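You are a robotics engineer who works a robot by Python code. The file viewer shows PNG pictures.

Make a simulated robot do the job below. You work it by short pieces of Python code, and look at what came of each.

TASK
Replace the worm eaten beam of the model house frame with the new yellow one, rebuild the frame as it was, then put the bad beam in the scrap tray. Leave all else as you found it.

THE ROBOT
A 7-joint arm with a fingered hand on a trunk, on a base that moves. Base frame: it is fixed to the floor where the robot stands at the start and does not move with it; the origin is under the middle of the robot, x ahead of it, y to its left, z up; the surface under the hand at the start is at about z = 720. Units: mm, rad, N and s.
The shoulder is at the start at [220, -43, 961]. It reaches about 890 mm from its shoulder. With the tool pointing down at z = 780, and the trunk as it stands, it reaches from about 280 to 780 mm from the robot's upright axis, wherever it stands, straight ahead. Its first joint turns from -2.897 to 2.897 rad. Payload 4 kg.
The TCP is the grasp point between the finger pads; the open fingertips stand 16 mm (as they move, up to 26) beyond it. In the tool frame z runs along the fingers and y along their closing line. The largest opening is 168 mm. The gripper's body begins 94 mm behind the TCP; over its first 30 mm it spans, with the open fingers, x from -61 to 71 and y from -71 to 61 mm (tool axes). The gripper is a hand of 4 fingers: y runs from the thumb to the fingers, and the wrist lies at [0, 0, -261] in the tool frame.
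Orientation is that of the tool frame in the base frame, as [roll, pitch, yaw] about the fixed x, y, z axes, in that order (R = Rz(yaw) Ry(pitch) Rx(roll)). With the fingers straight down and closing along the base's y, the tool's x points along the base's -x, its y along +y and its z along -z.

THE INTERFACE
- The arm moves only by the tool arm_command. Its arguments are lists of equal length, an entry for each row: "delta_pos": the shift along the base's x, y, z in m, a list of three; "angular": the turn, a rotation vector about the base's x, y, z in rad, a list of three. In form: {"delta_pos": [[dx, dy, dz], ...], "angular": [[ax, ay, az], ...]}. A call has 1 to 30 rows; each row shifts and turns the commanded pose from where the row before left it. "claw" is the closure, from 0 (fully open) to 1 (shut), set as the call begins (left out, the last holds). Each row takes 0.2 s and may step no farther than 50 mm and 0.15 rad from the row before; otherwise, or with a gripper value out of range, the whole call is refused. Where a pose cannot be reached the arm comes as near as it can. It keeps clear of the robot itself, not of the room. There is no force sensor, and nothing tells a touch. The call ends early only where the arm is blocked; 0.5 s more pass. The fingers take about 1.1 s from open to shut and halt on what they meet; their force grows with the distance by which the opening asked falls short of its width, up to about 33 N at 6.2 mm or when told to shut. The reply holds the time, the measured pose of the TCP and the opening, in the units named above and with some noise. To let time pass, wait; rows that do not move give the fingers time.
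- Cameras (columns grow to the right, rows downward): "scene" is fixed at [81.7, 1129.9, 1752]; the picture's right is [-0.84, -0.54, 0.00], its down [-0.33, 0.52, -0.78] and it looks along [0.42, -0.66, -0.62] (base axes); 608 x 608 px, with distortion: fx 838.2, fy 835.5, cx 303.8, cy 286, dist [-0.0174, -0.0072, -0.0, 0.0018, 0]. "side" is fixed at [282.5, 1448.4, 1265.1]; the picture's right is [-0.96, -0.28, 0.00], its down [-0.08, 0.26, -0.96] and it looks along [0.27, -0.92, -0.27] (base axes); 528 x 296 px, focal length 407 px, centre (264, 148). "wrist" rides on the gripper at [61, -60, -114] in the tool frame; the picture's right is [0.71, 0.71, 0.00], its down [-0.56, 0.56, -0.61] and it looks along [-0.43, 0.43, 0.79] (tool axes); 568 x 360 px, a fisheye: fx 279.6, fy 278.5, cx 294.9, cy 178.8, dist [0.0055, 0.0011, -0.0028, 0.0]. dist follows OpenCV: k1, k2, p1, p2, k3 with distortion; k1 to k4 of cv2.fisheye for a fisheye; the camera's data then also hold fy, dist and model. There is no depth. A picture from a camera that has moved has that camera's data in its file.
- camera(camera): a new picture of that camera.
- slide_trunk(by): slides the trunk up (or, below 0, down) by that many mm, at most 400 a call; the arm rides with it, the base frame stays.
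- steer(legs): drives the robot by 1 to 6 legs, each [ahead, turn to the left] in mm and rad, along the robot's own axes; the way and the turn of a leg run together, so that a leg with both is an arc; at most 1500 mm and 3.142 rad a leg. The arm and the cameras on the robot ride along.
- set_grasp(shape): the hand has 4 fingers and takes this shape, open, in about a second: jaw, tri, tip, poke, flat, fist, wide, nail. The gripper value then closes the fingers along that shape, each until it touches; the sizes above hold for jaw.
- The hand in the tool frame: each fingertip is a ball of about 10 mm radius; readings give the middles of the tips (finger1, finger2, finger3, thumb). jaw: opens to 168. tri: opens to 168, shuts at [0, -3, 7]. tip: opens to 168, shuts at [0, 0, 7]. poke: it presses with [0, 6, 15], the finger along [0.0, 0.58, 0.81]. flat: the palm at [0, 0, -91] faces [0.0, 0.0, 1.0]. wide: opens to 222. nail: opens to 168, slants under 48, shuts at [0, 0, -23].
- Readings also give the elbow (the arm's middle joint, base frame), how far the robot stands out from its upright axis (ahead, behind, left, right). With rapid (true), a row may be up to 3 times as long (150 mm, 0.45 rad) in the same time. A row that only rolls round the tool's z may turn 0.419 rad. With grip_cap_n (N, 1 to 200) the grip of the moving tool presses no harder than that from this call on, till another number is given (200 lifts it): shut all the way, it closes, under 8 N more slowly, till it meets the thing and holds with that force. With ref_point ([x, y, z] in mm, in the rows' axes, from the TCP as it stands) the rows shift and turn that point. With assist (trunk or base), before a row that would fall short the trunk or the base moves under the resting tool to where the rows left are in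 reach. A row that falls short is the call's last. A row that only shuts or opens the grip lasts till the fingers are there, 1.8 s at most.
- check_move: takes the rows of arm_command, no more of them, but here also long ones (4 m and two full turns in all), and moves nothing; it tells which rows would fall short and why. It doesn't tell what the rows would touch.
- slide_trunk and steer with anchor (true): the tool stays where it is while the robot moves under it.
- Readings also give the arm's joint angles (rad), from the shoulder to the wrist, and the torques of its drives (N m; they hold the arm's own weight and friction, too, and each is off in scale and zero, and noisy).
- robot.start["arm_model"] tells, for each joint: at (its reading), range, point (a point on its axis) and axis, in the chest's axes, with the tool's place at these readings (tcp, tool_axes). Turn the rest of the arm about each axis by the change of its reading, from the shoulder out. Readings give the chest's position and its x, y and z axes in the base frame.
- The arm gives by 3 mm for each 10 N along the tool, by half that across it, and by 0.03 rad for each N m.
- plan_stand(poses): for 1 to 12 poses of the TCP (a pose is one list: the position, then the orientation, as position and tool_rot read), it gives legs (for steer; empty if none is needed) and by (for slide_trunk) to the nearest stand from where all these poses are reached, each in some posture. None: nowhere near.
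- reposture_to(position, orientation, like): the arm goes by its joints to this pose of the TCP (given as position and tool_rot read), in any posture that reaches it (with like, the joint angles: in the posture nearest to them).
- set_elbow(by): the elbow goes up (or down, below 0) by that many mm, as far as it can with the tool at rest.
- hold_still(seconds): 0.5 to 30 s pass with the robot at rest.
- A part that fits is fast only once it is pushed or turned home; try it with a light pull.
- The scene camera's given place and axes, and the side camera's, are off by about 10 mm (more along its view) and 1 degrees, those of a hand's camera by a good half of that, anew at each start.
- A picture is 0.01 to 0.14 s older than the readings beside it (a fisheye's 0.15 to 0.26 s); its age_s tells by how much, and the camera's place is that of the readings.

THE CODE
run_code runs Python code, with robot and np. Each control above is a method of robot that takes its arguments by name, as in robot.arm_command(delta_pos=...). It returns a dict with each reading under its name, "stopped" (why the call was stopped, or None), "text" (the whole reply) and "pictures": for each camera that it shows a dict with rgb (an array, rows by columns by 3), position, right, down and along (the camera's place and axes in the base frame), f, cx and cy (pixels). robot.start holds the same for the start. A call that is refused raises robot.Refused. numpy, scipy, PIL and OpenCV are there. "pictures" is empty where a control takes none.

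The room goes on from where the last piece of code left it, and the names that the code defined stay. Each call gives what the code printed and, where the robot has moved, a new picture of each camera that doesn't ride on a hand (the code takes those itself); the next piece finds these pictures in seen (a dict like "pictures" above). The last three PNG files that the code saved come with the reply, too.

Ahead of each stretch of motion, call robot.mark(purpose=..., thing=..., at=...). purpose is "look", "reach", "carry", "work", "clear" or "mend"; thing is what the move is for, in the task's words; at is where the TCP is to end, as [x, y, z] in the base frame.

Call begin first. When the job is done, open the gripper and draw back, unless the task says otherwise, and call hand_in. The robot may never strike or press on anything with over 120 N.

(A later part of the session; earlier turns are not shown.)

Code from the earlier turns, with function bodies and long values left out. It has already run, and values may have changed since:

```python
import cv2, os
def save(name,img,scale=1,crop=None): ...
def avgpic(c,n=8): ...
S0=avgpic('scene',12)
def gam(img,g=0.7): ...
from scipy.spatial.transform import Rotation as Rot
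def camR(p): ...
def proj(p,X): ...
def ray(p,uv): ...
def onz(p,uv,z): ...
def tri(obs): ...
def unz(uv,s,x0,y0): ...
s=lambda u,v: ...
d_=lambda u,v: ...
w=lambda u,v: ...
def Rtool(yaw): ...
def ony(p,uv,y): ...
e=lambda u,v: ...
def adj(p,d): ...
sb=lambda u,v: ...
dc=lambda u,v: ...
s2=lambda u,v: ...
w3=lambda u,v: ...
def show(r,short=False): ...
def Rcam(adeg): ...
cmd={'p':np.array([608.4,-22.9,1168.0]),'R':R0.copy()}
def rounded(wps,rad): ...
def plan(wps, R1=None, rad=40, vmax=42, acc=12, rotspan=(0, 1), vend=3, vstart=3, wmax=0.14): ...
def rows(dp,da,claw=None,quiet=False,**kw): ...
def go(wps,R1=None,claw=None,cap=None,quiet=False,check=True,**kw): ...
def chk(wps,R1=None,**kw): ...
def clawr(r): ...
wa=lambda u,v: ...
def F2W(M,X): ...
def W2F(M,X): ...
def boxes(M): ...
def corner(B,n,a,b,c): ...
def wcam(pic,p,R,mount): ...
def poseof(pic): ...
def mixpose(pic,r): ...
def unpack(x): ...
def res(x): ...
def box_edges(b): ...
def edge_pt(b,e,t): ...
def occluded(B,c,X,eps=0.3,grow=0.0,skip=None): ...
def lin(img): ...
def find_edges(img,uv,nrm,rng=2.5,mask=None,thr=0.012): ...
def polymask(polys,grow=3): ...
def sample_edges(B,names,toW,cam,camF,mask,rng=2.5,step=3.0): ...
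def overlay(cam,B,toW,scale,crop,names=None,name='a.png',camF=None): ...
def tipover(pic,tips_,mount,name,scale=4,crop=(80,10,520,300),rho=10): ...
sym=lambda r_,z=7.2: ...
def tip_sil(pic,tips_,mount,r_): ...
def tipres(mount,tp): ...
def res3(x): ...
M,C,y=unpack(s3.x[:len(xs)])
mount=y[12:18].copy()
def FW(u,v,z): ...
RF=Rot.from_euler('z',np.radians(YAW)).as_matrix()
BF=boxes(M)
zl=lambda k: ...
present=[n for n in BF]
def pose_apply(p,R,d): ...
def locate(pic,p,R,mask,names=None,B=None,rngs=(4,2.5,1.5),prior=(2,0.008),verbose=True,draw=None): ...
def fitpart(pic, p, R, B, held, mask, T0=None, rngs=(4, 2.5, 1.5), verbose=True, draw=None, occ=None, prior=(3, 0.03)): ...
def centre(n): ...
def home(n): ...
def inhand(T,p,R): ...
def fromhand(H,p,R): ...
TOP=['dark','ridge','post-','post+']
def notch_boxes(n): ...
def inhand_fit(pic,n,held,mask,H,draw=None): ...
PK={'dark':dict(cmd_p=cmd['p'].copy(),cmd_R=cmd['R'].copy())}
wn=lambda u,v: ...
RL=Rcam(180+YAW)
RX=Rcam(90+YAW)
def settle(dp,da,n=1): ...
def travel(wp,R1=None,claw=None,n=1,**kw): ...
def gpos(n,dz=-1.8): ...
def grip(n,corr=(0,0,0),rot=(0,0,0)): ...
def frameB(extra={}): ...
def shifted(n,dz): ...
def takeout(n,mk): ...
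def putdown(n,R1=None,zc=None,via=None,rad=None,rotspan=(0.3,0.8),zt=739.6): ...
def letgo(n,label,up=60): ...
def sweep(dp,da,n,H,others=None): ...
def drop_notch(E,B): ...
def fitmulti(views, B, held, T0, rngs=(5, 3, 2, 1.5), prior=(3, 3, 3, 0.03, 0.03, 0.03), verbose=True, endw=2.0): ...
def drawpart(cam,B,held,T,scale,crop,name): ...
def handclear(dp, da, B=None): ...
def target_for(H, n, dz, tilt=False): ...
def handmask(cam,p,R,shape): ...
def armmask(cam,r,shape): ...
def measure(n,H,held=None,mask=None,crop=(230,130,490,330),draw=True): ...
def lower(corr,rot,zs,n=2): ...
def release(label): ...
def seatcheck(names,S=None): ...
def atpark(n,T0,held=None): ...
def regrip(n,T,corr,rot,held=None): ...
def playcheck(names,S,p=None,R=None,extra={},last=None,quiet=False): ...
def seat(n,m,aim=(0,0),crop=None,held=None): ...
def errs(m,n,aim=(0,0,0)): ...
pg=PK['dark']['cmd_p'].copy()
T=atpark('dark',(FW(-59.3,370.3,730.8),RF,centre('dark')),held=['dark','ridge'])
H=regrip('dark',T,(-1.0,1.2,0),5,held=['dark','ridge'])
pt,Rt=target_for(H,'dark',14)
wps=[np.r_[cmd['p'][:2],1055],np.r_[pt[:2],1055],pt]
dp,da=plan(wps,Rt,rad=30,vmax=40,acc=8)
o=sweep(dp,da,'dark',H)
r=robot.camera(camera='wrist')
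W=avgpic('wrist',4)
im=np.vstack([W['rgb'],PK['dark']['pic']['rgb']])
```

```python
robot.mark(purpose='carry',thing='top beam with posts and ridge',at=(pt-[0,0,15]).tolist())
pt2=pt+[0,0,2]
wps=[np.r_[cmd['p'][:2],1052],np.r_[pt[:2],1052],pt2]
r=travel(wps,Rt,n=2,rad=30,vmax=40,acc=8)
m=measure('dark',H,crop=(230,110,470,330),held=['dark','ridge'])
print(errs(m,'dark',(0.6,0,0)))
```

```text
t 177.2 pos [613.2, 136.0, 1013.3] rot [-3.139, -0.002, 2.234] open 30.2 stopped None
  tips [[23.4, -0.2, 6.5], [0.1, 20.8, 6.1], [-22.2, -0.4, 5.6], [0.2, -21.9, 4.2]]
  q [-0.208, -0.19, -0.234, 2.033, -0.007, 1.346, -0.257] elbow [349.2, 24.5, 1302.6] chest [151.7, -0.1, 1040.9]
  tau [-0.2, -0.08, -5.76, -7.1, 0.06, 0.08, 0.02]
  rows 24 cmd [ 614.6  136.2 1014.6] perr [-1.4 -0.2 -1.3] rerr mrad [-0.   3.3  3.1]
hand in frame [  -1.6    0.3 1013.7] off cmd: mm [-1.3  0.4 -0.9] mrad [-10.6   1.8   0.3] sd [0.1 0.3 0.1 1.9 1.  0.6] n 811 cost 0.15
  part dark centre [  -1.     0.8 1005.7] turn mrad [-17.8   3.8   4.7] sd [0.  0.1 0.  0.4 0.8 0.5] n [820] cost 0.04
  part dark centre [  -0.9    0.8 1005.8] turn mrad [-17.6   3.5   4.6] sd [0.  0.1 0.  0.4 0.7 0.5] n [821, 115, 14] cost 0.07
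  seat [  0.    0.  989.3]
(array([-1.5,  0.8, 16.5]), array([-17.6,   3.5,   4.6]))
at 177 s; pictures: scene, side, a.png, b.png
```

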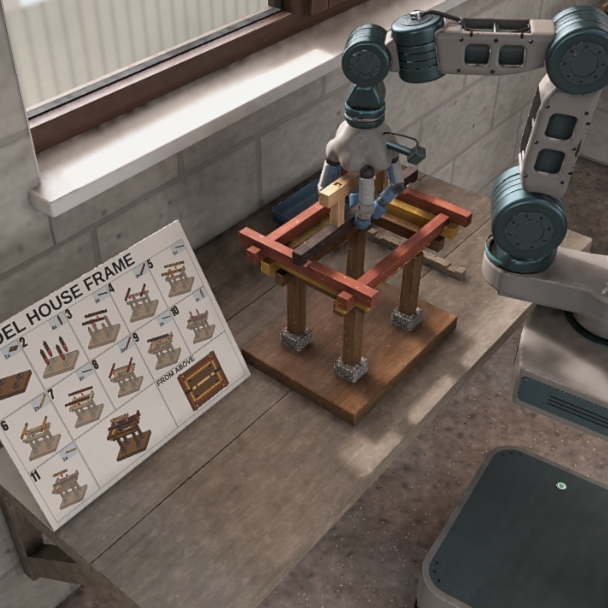

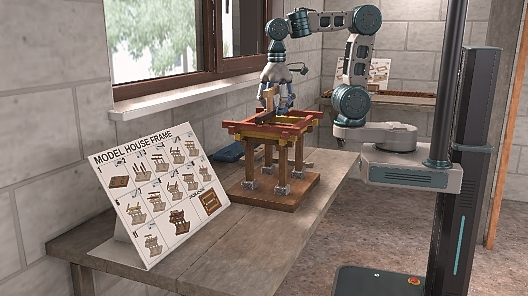

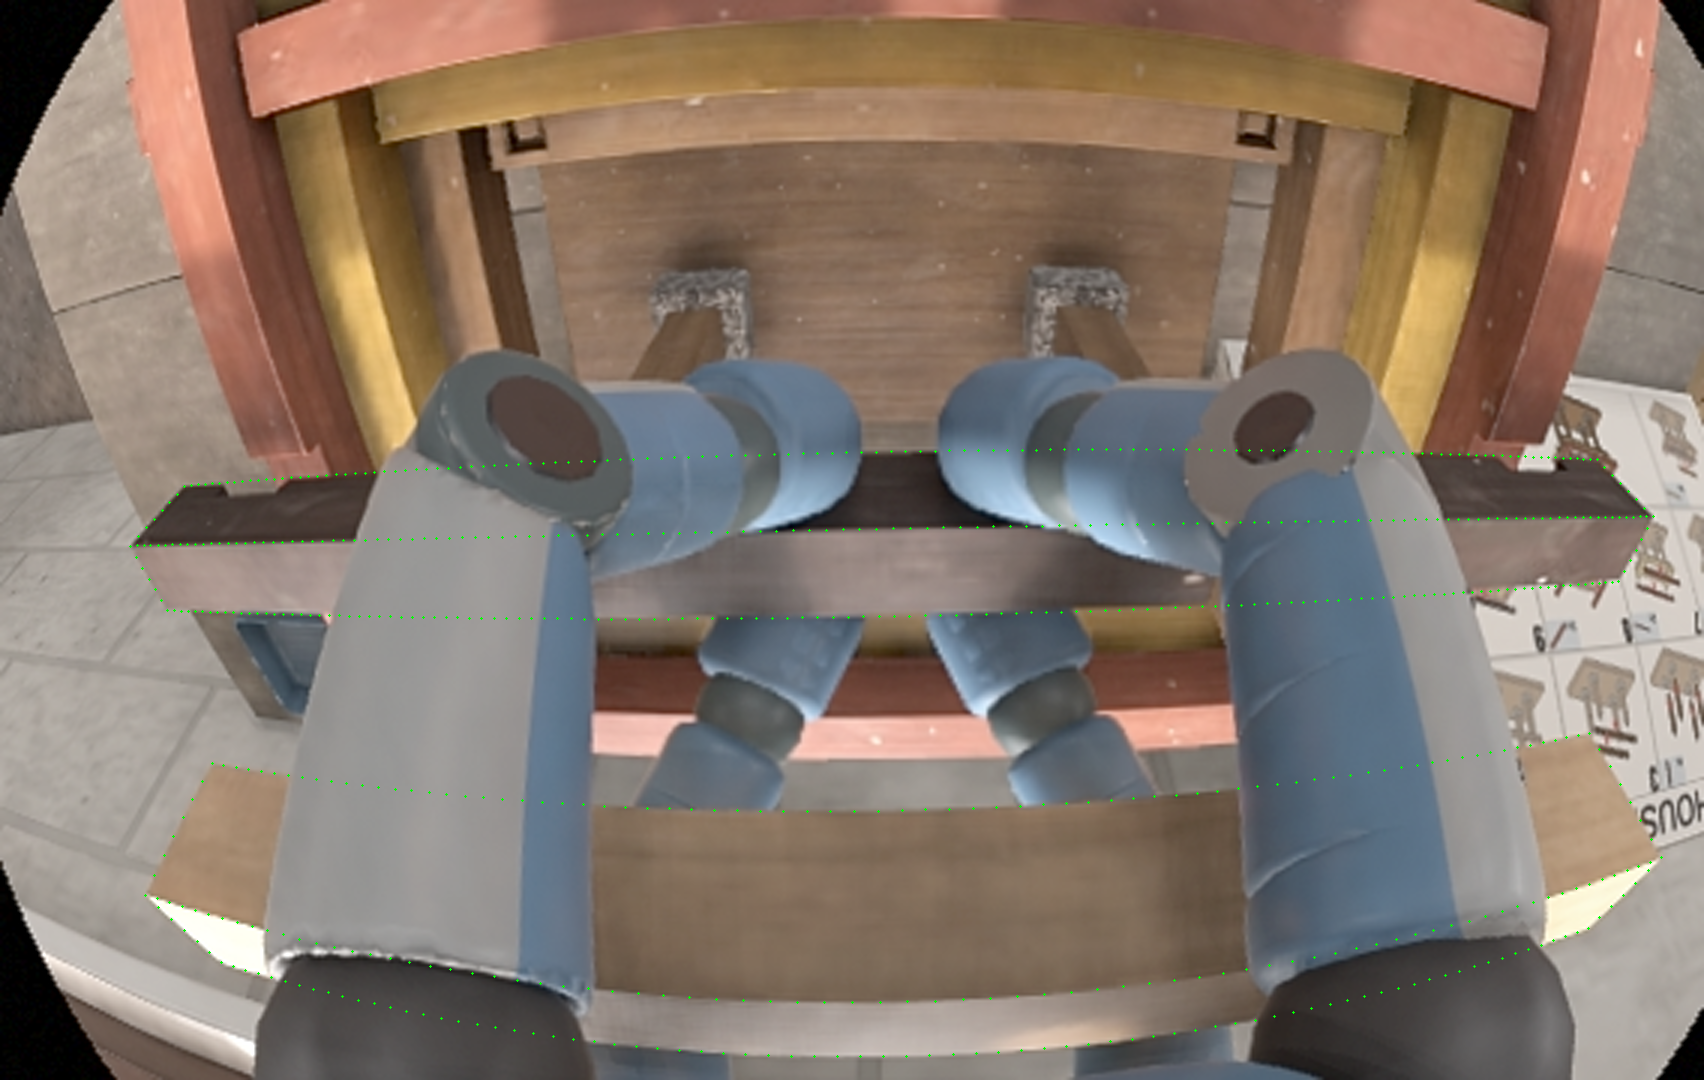

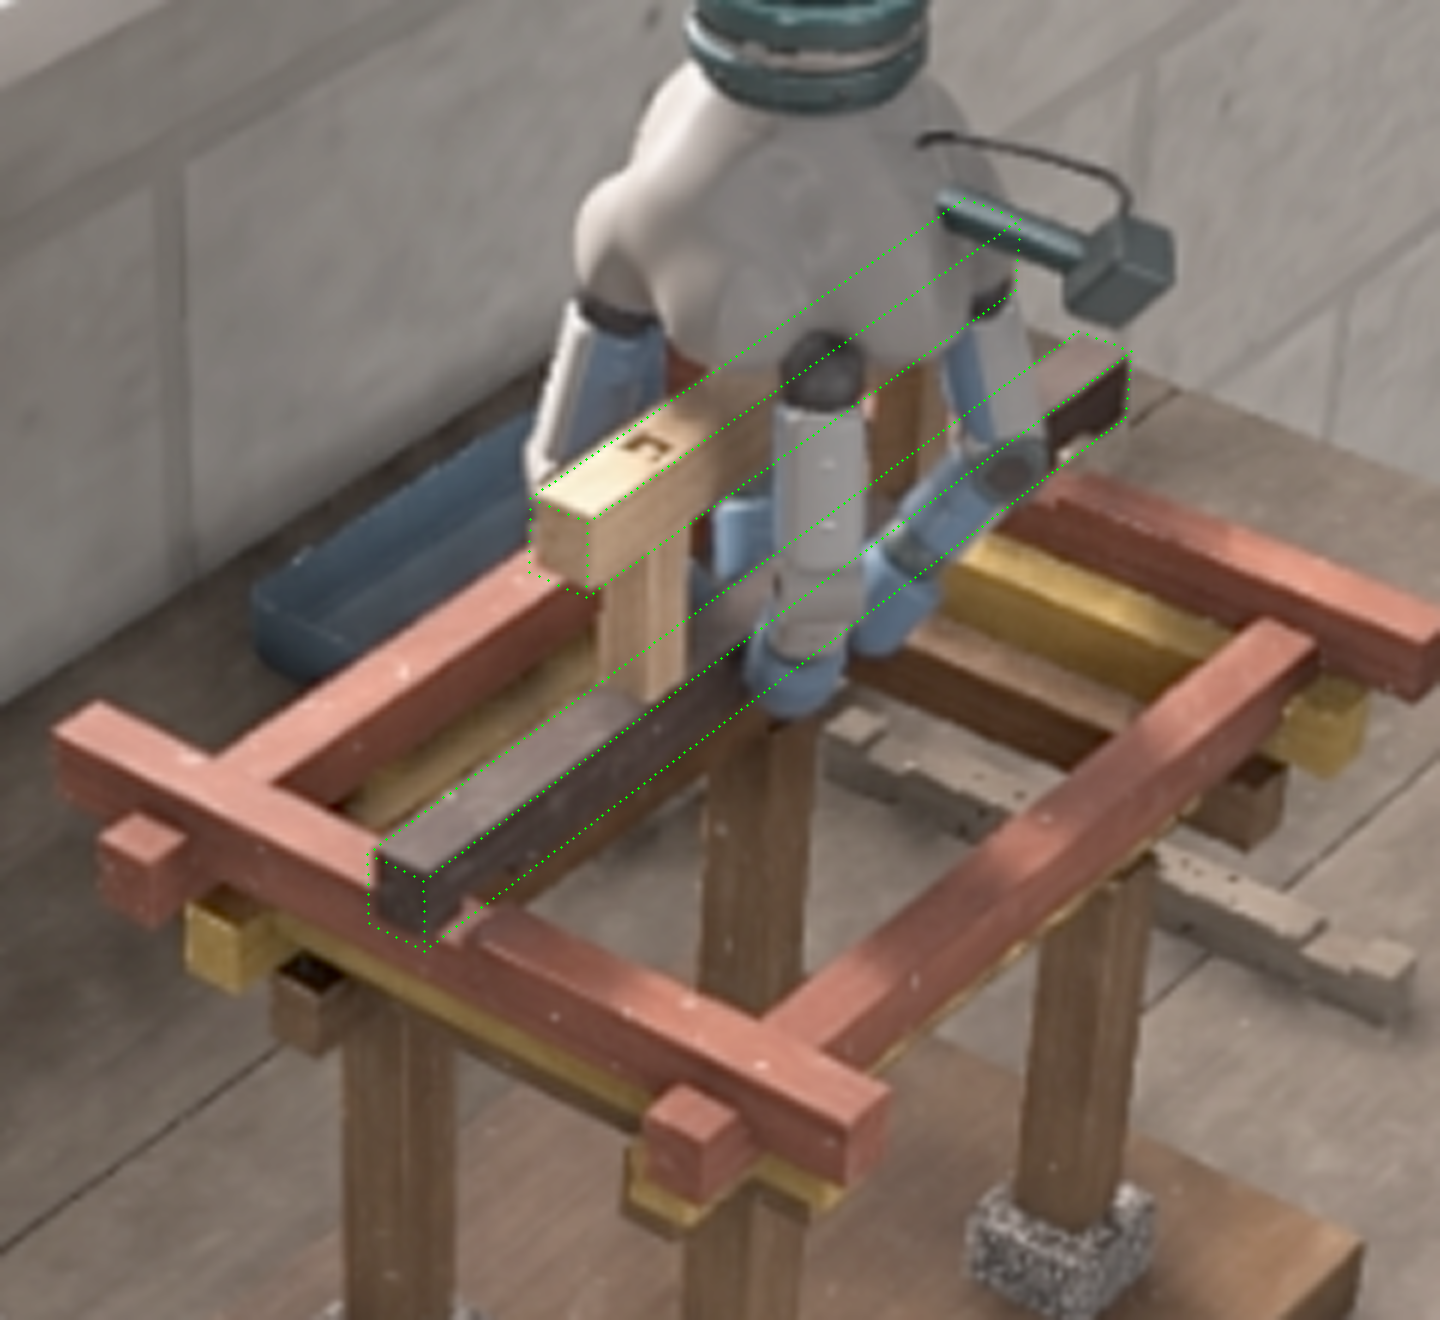

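```python
m=seat('dark',m,aim=(0.6,0,0),crop=(230,110,470,330),held=['dark','ridge'])
print(errs(m,'dark',(0.6,0,0)))
```

```text
t 178.7 pos [615.1, 134.5, 1004.4] rot [3.135, -0.01, 2.225] open 29.1 stopped None
  tips [[23.4, -0.2, 6.5], [0.1, 20.8, 6.1], [-22.2, -0.4, 5.6], [-0.3, -21.9, 6.0]]
  q [-0.199, -0.178, -0.23, 2.065, -0.045, 1.306, -0.234] elbow [351.4, 24.2, 1301.4] chest [151.7, -0.1, 1040.9]
  tau [-0.12, -0.04, -5.7, -7.03, 0.03, 0.04, 0.02]
  rows 5 cmd [ 616.   135.3 1005.2] perr [-0.9 -0.8 -0.8] rerr mrad [-0.3  2.3 -1.3]
hand in frame [   0.1   -0.6 1004.1] off cmd: mm [-1.2  0.2 -1.1] mrad [-9.2  0.2 -4.3] sd [0.1 0.2 0.1 1.5 0.8 0.6] n 824 cost 0.15
  part dark centre [  0.7  -0.1 995.9] turn mrad [ 5.7 -8.4 -3.8] sd [0.  0.1 0.  0.4 0.8 0.5] n [831] cost 0.05
  part dark centre [  0.7  -0.1 995.9] turn mrad [ 6.  -8.7 -3.7] sd [0.  0.1 0.  0.4 0.8 0.5] n [829, 123, 16] cost 0.09
  seat [  0.    0.  989.3]
t 180.2 pos [615.4, 135.9, 996.9] rot [3.138, -0.009, 2.226] open 29.4 stopped None
  tips [[21.4, -0.1, 4.7], [0.1, 20.8, 6.1], [-22.2, -0.4, 5.6], [-0.3, -21.9, 6.0]]
  q [-0.199, -0.182, -0.227, 2.086, -0.038, 1.279, -0.237] elbow [350.8, 25.5, 1301.6] chest [151.7, -0.0, 1040.9]
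  tau [0.3, 0.24, -4.7, -5.9, 0.25, 0.34, 0.01]
  rows 5 cmd [615.9 135.4 997.3] perr [-0.5  0.5 -0.4] rerr mrad [-2.9  4.1 -2.8]
hand in frame [  0.4  -0.6 996.9] off cmd: mm [-0.7  0.2 -0.5] mrad [-3.9  4.7 -5. ] sd [0.1 0.2 0.1 1.4 0.9 0.8] n 700 cost 0.12
  part dark centre [  1.1   0.1 989. ] turn mrad [-3.1  1.8 -1.1] sd [0.  0.1 0.  0.4 0.8 0.5] n [815] cost 0.05
  part dark centre [  1.1   0.1 989. ] turn mrad [-2.8  1.5 -0.7] sd [0.  0.1 0.  0.4 0.8 0.5] n [819, 118, 16] cost 0.08
  seat [  0.    0.  989.3]
(array([ 0.5,  0.1, -0.3]), array([-2.8,  1.5, -0.7]))
at 180 s; pictures: scene, side, a.png, b.png
```

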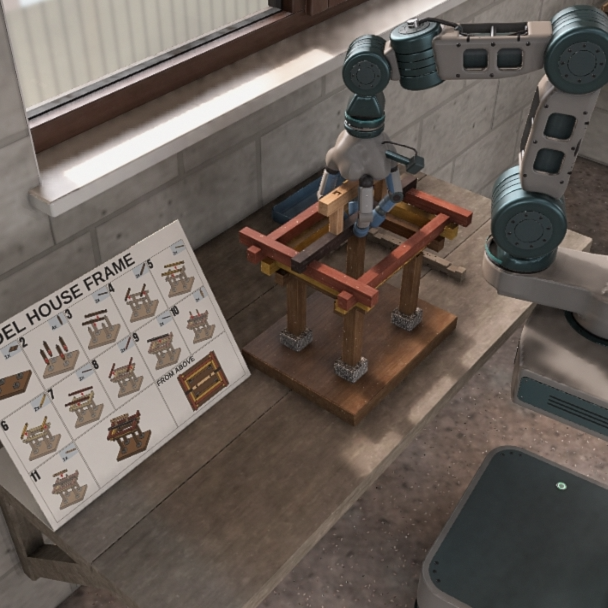

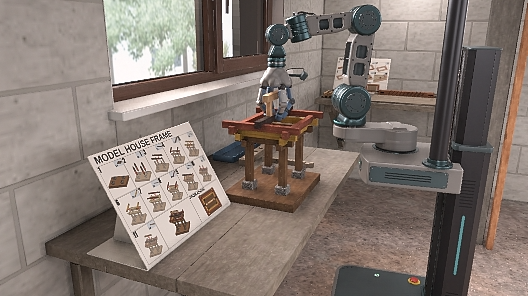

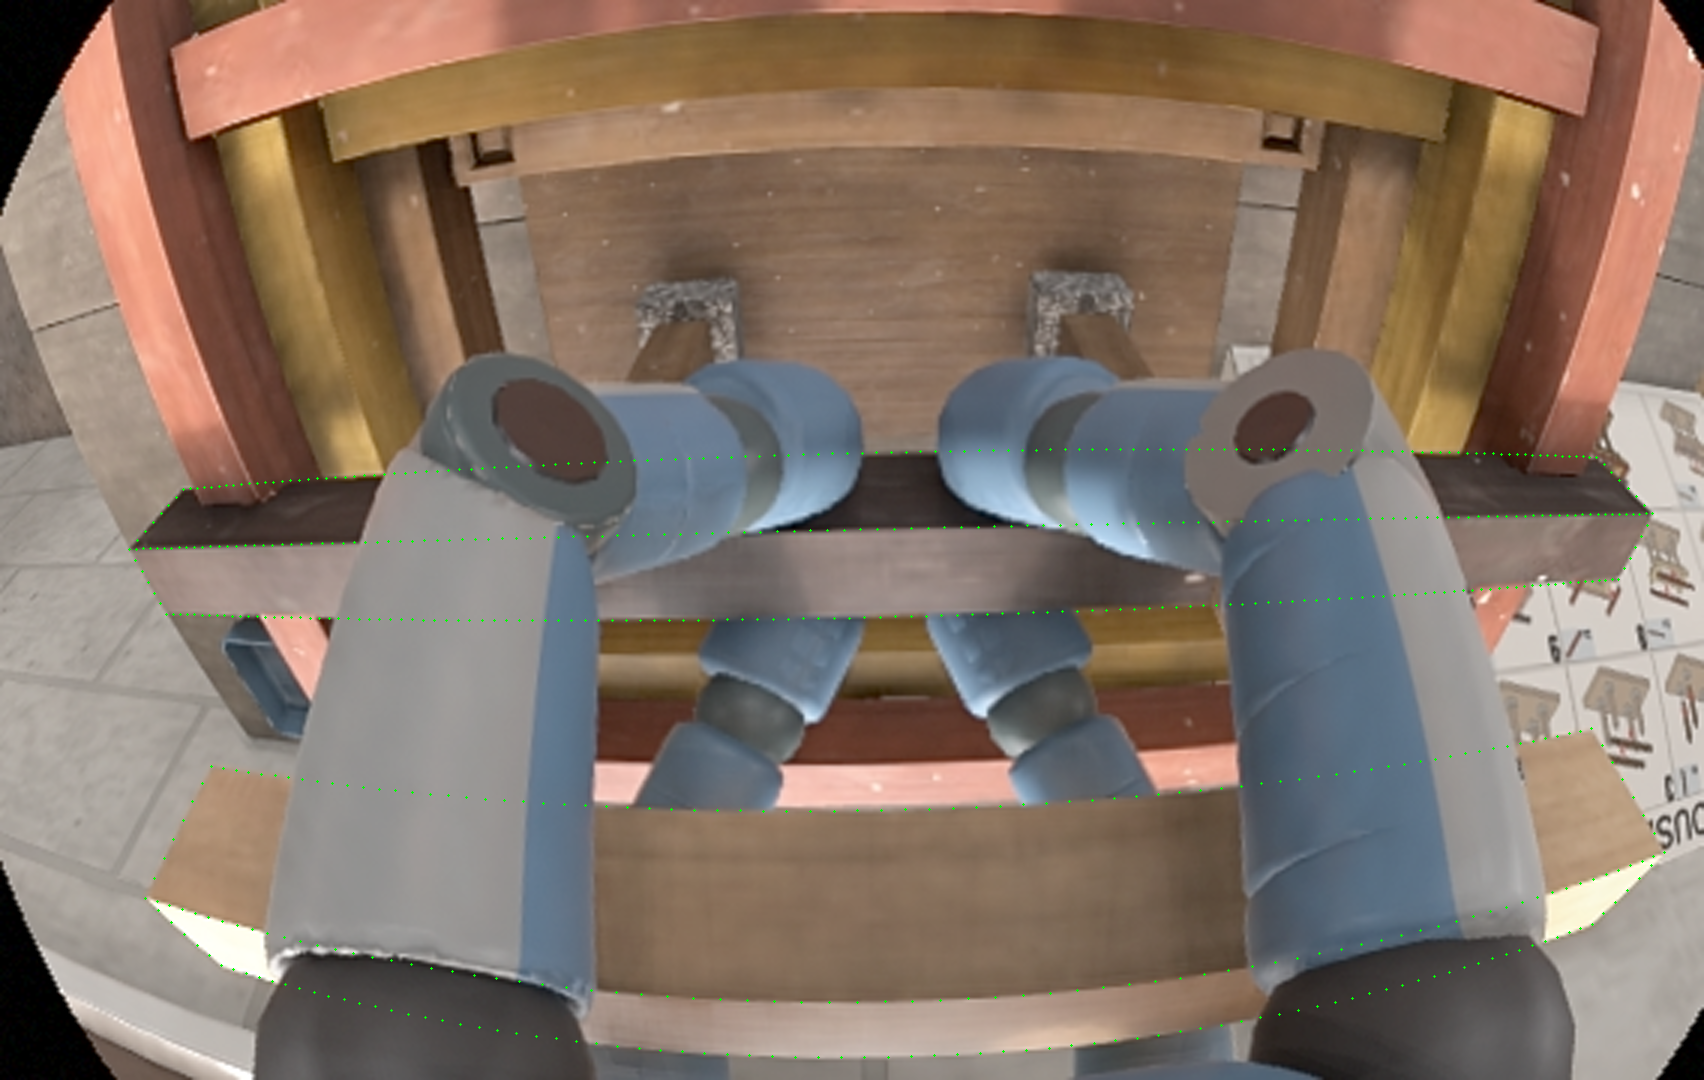

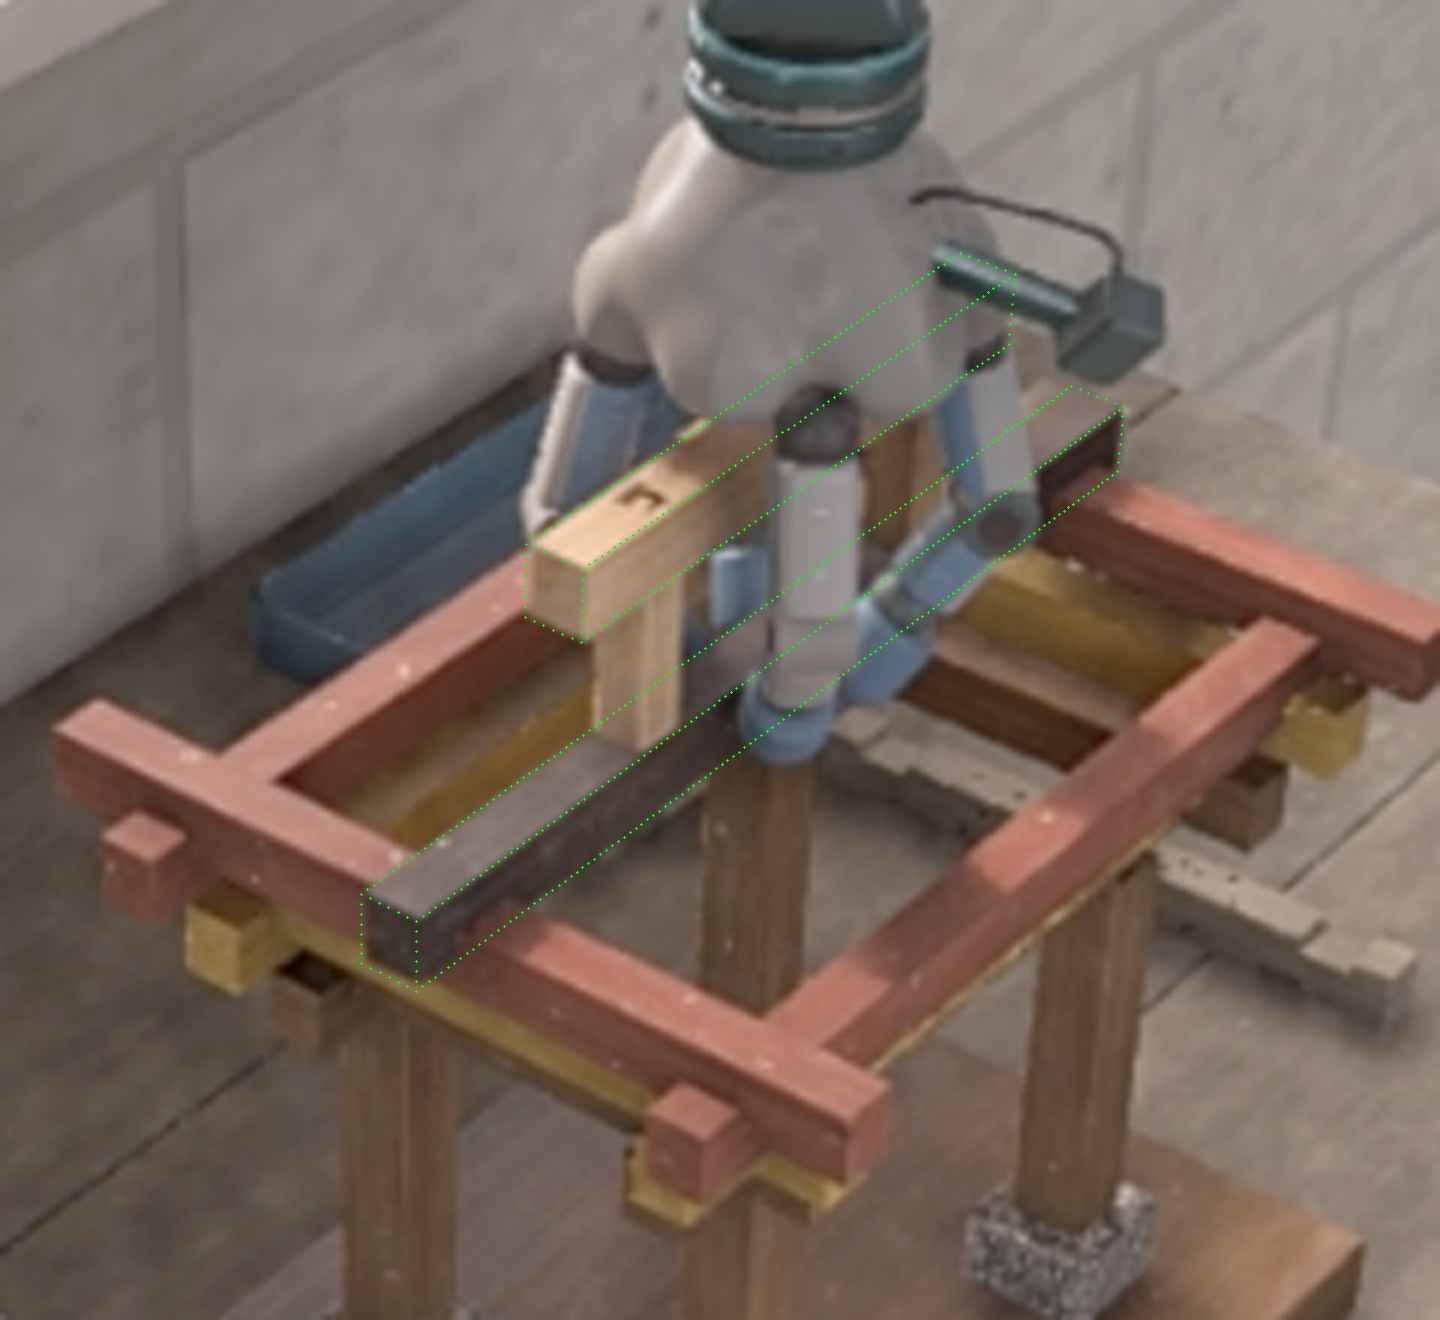

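```python
present+= [k for k in TOP if k not in present]
print(PK.keys())
kb=[k for k in PK if k.startswith('y') or 'bad' in k]; print(kb)
for k in kb: print(k,PK[k]['cmd_p'],W2F(M,PK[k]['T'][0]),Rot.from_matrix(RF.T@PK[k]['T'][1]).as_rotvec())
pb=FW(56,-297,742)
wps=[np.r_[cmd['p'][:2],1118],np.r_[pb[:2],1095],pb]
dp,da=plan(wps,RL,rad=45,acc=10)
P=cmd['p']+np.cumsum(dp,0); o=handclear(dp,da)
print(np.c_[W2F(M,P),o[1::2,:4].min(1),o[1::2,4:].min(1)].round())
chk(wps,RL,rad=45,acc=10)
def tryat(p,R):
    w1=np.r_[cmd['p'][:2],1118]; w2=np.r_[pb[:2],1095]; w3=np.r_[pb[:2],800]
    dps=[w1-cmd['p'],w2-w1,w3-w2,p+[0,0,60]-w3,[0,0,-60]]
    das=[[0,0,0],Rot.from_matrix(RL@cmd['R'].T).as_rotvec(),[0,0,0],Rot.from_matrix(R@RL.T).as_rotvec(),[0,0,0]]
    return robot.check_move(delta_pos=(np.array(dps,float)/1000).tolist(),angular=np.array(das,float).tolist())['text']
for tilt in (0,3,5,7,9):
    Rt_=Rot.from_rotvec(RF@np.array([0,-np.radians(tilt),0])).as_matrix()@RX
    print(tilt,Rt_[:,2].round(3),tryat(FW(320,-352,745),Rt_)[:400])
```

```text
dict_keys(['dark', 'rc+', 'rc-', 'rl+', 'rl-', 'yc-'])
['yc-']
yc- [ 635.4 -163.1  736.2] [[  56.2 -297.3  726.8]] [-0.  0.  0.]
clearance cam/body/neck/wrist [ 82.8 -19.2  70.8  86.8] knuckles 21.0 tips 7.0
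[[   1.   -1. 1005.  -15.    7.]
 [   1.   -1. 1022.    2.   12.]
 [   1.   -1. 1048.   28.    9.]
 [   1.   -2. 1084.   63.    7.]
 [   6.  -25. 1113.   93.   24.]
 [  13.  -65. 1113.   93.   21.]
 [  20. -105. 1110.   90.   18.]
 [  28. -145. 1107.   96.   21.]
 [  35. -185. 1104.  112.   51.]
 [  43. -224. 1101.  135.   86.]
 [  50. -264. 1097.  162.  103.]
 [  55. -294. 1072.  172.  110.]
 [  56. -297. 1032.  145.   97.]
 [  56. -297.  991.  119.   77.]
 [  56. -297.  950.   99.   73.]
 [  56. -297.  910.   88.   73.]
 [  56. -297.  869.   81.   85.]
 [  56. -297.  828.   82.  108.]
 [  56. -297.  793.   90.  100.]
 [  56. -297.  767.   92.   90.]
 [  56. -297.  750.   88.   82.]
 [  56. -297.  742.   87.   79.]]
22 would fall short: row 4, 5 (row 4: the arm can't take that pose from this posture; short by 6.0 mm and 0.0 rad; another posture of the arm reaches the last pose; with assist the robot looks for a place from which the rows are in reach)
fingertips at the last pose, as now bent (base frame): [[622.0, -148.0, 735.0], [653.0, -152.0, 734.0], [650.0, -183.0, 735.0], [619.0, -179.0, 734.0]]
0 [ 0.  0. -1.] would fall short: row 1, 2, 4, 5 (row 1: the arm can't take that pose from this posture; short by 37.0 mm and 0.0 rad; no clear posture reaches the last pose from here; it does with the base 100.0 mm ahead and 0.0 to the left; it does with the tool turned by [0.157, -0.209, 0.0] rad about the base axes; with assist the robot looks for a place from which the rows are in reach)
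fingertips at the las
3 [ 0.1 -0.  -1. ] would fall short: row 1, 2 (row 1: the arm can't take that pose from this posture; short by 37.0 mm and 0.0 rad; another posture of the arm reaches the last pose; with assist the robot looks for a place from which the rows are in reach)
fingertips at the last pose, as now bent (base frame): [[910.0, -237.0, 739.0], [905.0, -267.0, 738.0], [875.0, -264.0, 737.0], [879.0, -233.0, 736.0]]
5 [ 0.1 -0.  -1. ] would fall short: row 1, 2 (row 1: the arm can't take that pose from this posture; short by 37.0 mm and 0.0 rad; another posture of the arm reaches the last pose; with assist the robot looks for a place from which the rows are in reach)
fingertips at the last pose, as now bent (base frame): [[910.0, -237.0, 740.0], [906.0, -267.0, 738.0], [875.0, -264.0, 737.0], [879.0, -234.0, 736.0]]
7 [ 0.1 -0.  -1. ] would fall short: row 1, 2 (row 1: the arm can't take that pose from this posture; short by 37.0 mm and 0.0 rad; another posture of the arm reaches the last pose; with assist the robot looks for a place from which the rows are in reach)
fingertips at the last pose, as now bent (base frame): [[910.0, -237.0, 740.0], [906.0, -267.0, 739.0], [876.0, -264.0, 736.0], [879.0, -234.0, 735.0]]
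9 [ 0.2 -0.  -1. ] would fall short: row 1, 2 (row 1: the arm can't take that pose from this posture; short by 37.0 mm and 0.0 rad; another posture of the arm reaches the last pose; with assist the robot looks for a place from which the rows are in reach)
fingertips at the last pose, as now bent (base frame): [[910.0, -237.0, 741.0], [906.0, -267.0, 740.0], [876.0, -264.0, 736.0], [880.0, -234.0, 735.0]]
at 180 s; pictures: scene, side
```

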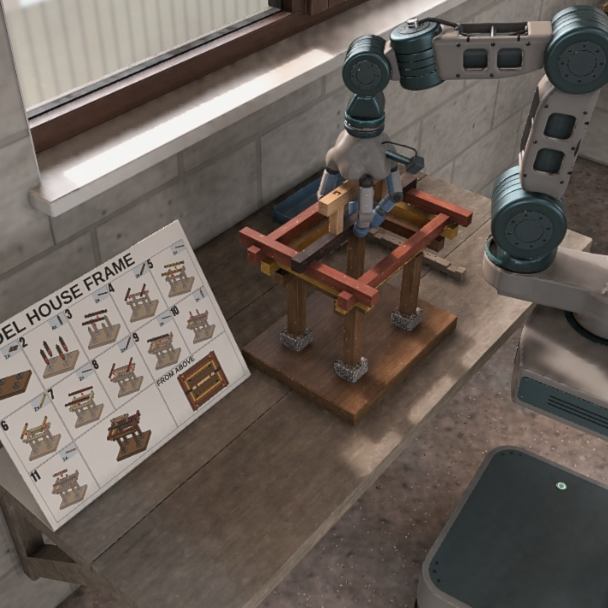

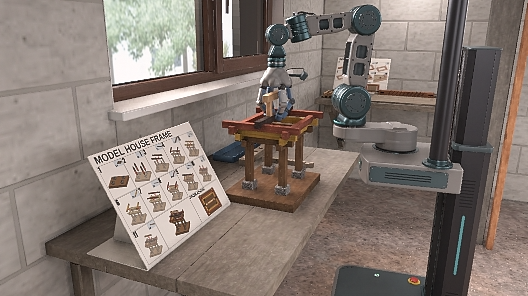

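```python
am=robot.start['arm_model']; print(am)
wps=[np.r_[cmd['p'][:2],1052],FW(1,-165,1052),FW(56,-297,1020),pb]
dp,da=plan(wps,RL,rad=45,acc=10,rotspan=(0,0.2))
P=cmd['p']+np.cumsum(dp,0); o=handclear(dp,da)
print(np.c_[W2F(M,P),o[1::2,:4].min(1),o[1::2,4:].min(1)].round())
chk(wps,RL,rad=45,acc=10,rotspan=(0,0.2))
```

```text
{'at': [0.2632, -0.34976, -0.22602, 1.47847, -0.00017, 1.88897, -1.48423], 'range': [[-2.86234, 2.86234], [-2.35619, 2.35619], [-1.46608, 2.05949], [0.03491, 2.56563], [-1.46608, 1.46608], [-2.00713, 2.00713], [-3.00197, 3.00197]], 'point': [[60.0, 0.0, -159.7], [220.3, -43.2, -79.7], [220.3, -43.2, 0.1], [196.6, -45.3, 263.7], [385.6, -28.9, 364.1], [456.4, -22.8, 387.5], [456.4, -22.8, 317.5]], 'axis': [[0.0, 0.0, -1.0], [0.0, 0.0, -1.0], [-0.0864, 0.9963, 0.0], [-0.0864, 0.9963, 0.0], [0.3117, 0.0271, -0.9498], [-0.0866, 0.9962, 0.0], [0.0, 0.0, -1.0]], 'slides': [False, False, False, False, False, False, False], 'tcp': [456.4, -22.8, 126.7], 'tool_axes': [[-1.0, -0.0001, 0.0], [-0.0001, 1.0, 0.0], [0.0, 0.0, -1.0]]}
clearance cam/body/neck/wrist [ 82.8 -19.2  70.7  86.8] knuckles 21.0 tips 7.0
[[   1.   -1. 1005.  -16.    7.]
 [   1.   -2. 1021.    1.   11.]
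 [   1.  -15. 1043.   23.    8.]
 [   1.  -48. 1052.   32.    8.]
 [   1.  -88. 1052.   32.    7.]
 [   1. -128. 1052.   38.    8.]
 [   6. -168. 1049.   55.   28.]
 [  18. -206. 1042.   79.   25.]
 [  33. -242. 1033.  107.   45.]
 [  48. -277. 1021.  122.   74.]
 [  56. -296.  988.  116.   76.]
 [  56. -297.  947.   98.   73.]
 [  56. -297.  907.   87.   74.]
 [  56. -297.  867.   81.   86.]
 [  56. -297.  827.   82.  108.]
 [  56. -297.  792.   91.  100.]
 [  56. -297.  766.   92.   90.]
 [  56. -297.  749.   88.   82.]
 [  56. -297.  742.   87.   79.]]
19 every row is in reach
fingertips at the last pose, as now bent (base frame): [[623.0, -148.0, 735.0], [653.0, -153.0, 734.0], [650.0, -183.0, 735.0], [619.0, -179.0, 734.0]]
at 180 s; pictures: scene, side
```

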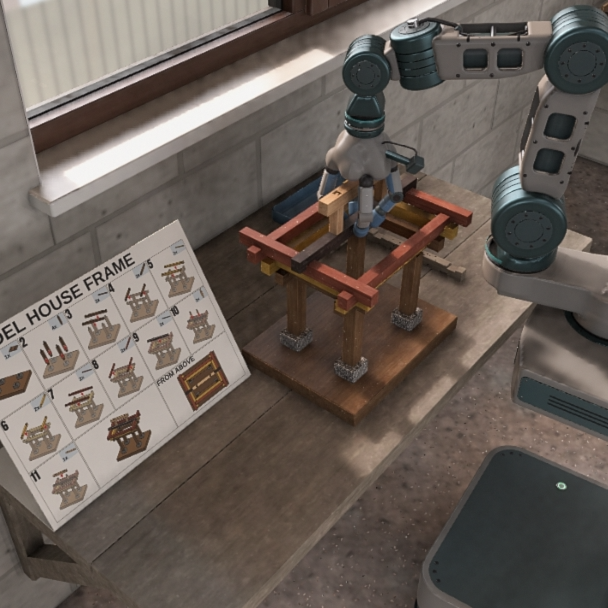

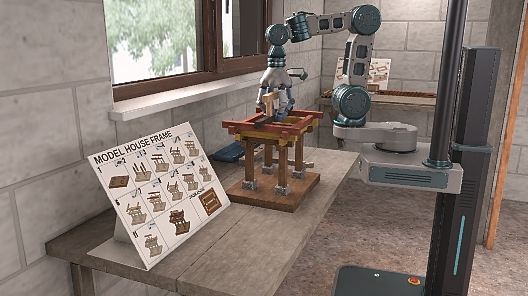

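```python
robot.mark(purpose='clear',thing='top beam with posts and ridge',at=FW(1,-165,1052).tolist())
rows([[0,0,0]],[[0,0,0]],claw=clawr(52))
pb=FW(56,-297,742.5)
robot.mark(purpose='reach',thing='bad beam',at=pb.tolist())
wps=[np.r_[cmd['p'][:2],1052],FW(1.5,-175,1052),FW(56,-297,1020),pb]
r=travel(wps,RL,n=2,rad=45,acc=9,vmax=38,rotspan=(0,0.2))
W=avgpic('wrist',4); save('a.png',W['rgb'],3)
```

```text
t 181.4 pos [614.9, 134.9, 995.4] rot [3.135, -0.009, 2.221] open 85.6 stopped None
  tips [[52.3, 0.2, 5.6], [-0.3, 51.5, 6.9], [-52.6, -0.7, 6.0], [0.6, -51.9, 5.9]]
  q [-0.197, -0.18, -0.227, 2.091, -0.04, 1.274, -0.237] elbow [350.8, 25.5, 1301.6] chest [151.6, -0.1, 1040.9]
  tau [-0.16, -0.15, -5.32, -6.54, -0.04, 0.04, 0.02]
  rows 1 cmd [615.9 135.4 997.3] perr [-1.  -0.5 -1.9] rerr mrad [-1.1  1.7 -7.9]
t 185.9 pos [637.3, -166.2, 741.1] rot [-3.138, -0.007, 2.242] open 85.2 stopped None
  tips [[52.3, 0.2, 5.6], [-0.1, 51.4, 6.6], [-52.6, -0.7, 6.0], [0.6, -51.9, 5.9]]
  q [0.447, -0.115, 0.487, 2.281, 0.0, 0.38, -1.002] elbow [506.8, -122.1, 1255.0] chest [151.7, -0.2, 1040.9]
  tau [0.62, 0.04, -10.11, -3.61, 0.07, 0.09, -0.02]
  rows 22 cmd [ 636.2 -165.2  742.5] perr [ 1.1 -1.  -1.4] rerr mrad [3.3 7.2 1.7]
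at 186 s; pictures: scene, side, a.png
```

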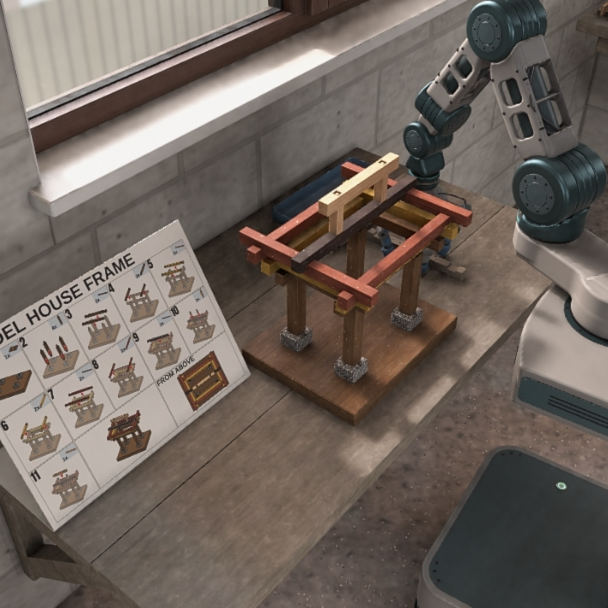

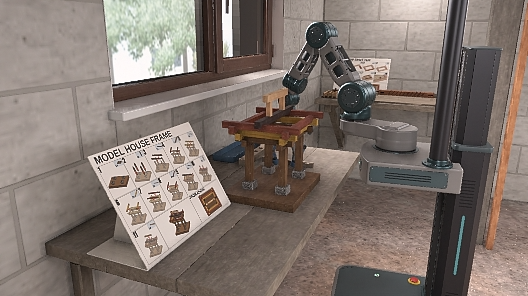

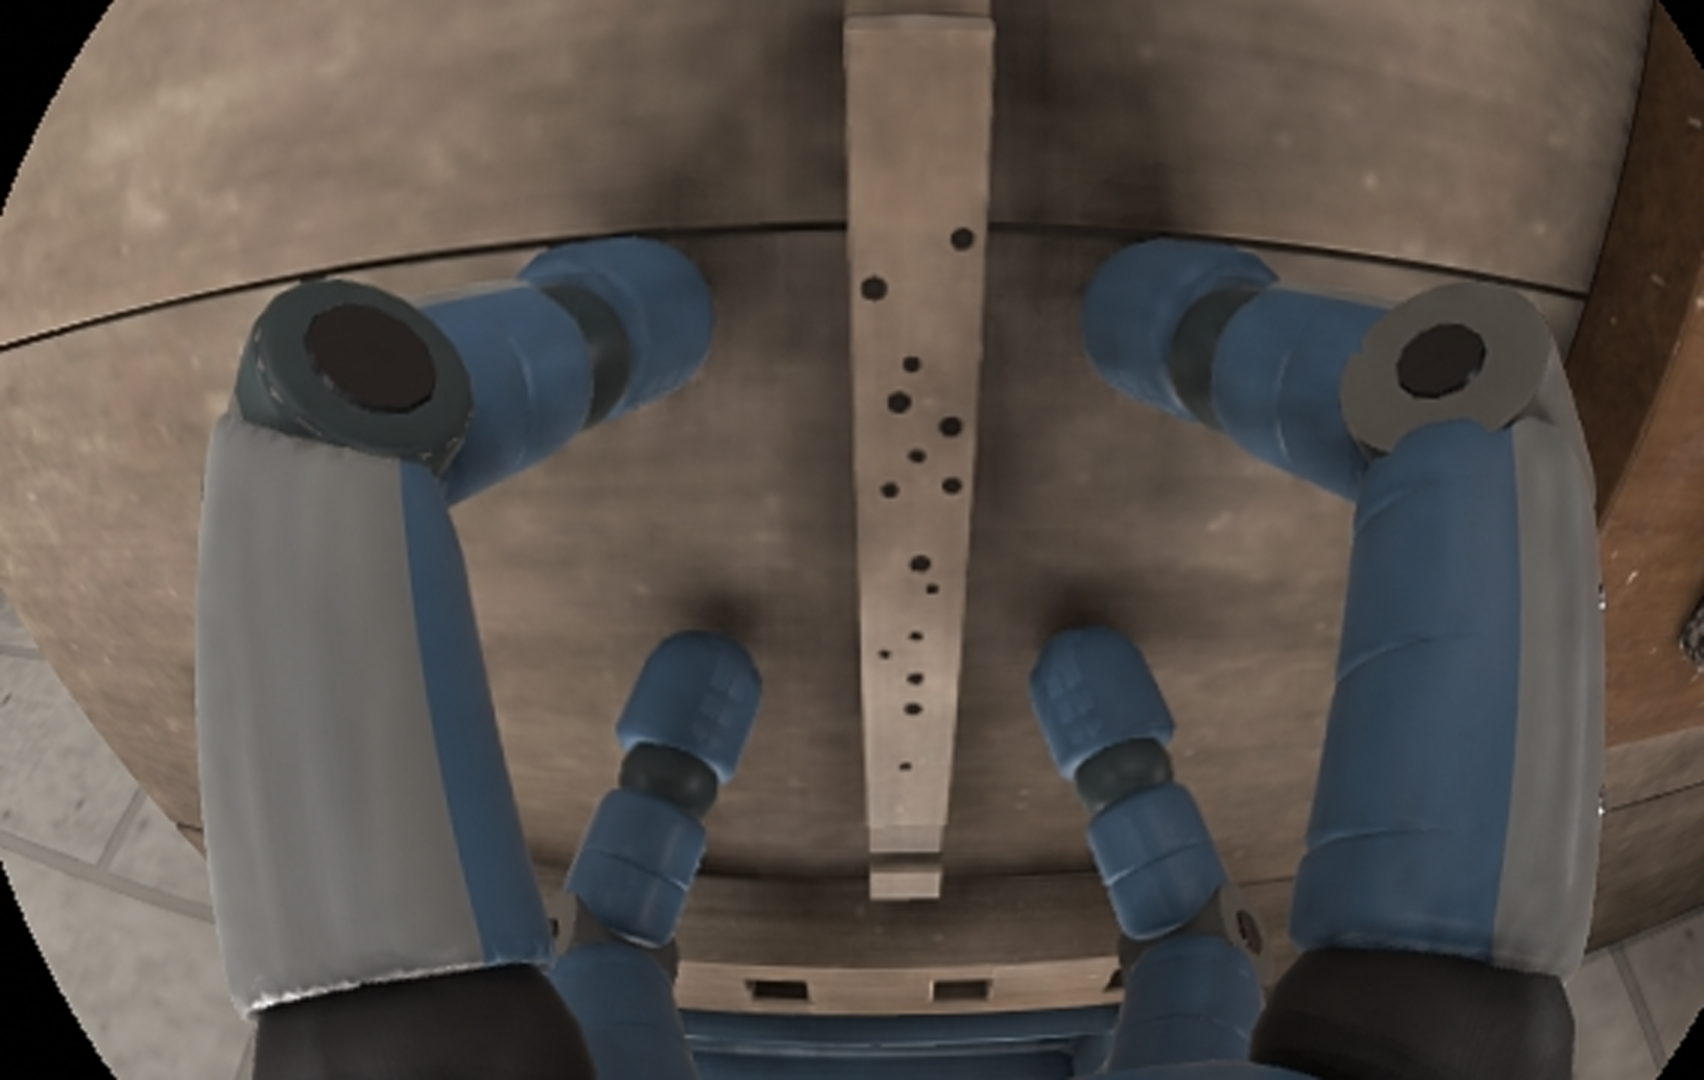

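```python
S=avgpic('scene',10)
im=np.hstack([cv2.resize(gam(q['rgb'][135:335,225:485]),None,fx=3.6,fy=3.6,interpolation=cv2.INTER_CUBIC) for q in (S0,S)]); save('b.png',im)
names=['ridge','dark','post-','post+','rc-','rc+','rl-','rl+','yc-','yc+','yl-','yl+']
playcheck(names,S); seatcheck(['ridge','dark','rc-','rc+','rl-','rl+','yc-','yc+'],S)
cam=wcam(W,cmd['p'],cmd['R'],mount)
mk=np.ones((360,568),bool); mk[:320,250:345]=False
Tb=fitmulti([(cam,mk,1)],BF,['yc-'],(FW(56,-297,730),RF,centre('yc-')),prior=(3,3,1,.003,.003,.03))
drawpart(cam,BF,['yc-'],Tb,3,(0,0,568,360),'a.png')
```

```text
ridge du dv yaw [ 0.7 -0.1  1.4] n 177
   dark du dv yaw [ 0.8 -0.8  1.6] n 183
   post- du dv yaw [1.9 0.1 8.9] n 36
   post+ du dv yaw [ 2.3  0.3 66.4] n 38
   rc- du dv yaw [-0.5 -0.  -1.8] n 38
   rc+ du dv yaw [ 0.8 -0.2 -0.1] n 247
   rl- du dv yaw [ 0.6 -0.  -1.4] n 106
   rl+ du dv yaw [ 0.8 -0.   3.1] n 123
   yc- du dv yaw [0.5 0.7 2.9] n 12
   yc+ du dv yaw [ 0.5 -0.1 -1.5] n 53
   yl- du dv yaw [ 1.7 -0.1 -7.7] n 8
   yl+ du dv yaw [ 0.5 -0.5 -0.5] n 61
   ridge ends over seat mm [0.8 0.5] n 177
   dark ends over seat mm [1.4 0.8] n 182
   rc- ends over seat mm [-0.2  0.2] n 38
   rc+ ends over seat mm [0.2 0.1] n 247
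   rl- ends over seat mm [2.8 0.3] n 106
   rl+ ends over seat mm [1.4 0.4] n 114
   yc- ends over seat mm [ 0.8 -1.2] n 12
   yc+ ends over seat mm [0.1 0.1] n 53
  part yc- centre [  57.7 -294.5  728.4] turn mrad [ -0.6 -10.7   2.8] sd [1.8 0.1 0.4 3.2 7.7 0.7] n [373] cost 0.03
at 186 s; pictures: b.png, a.png
```

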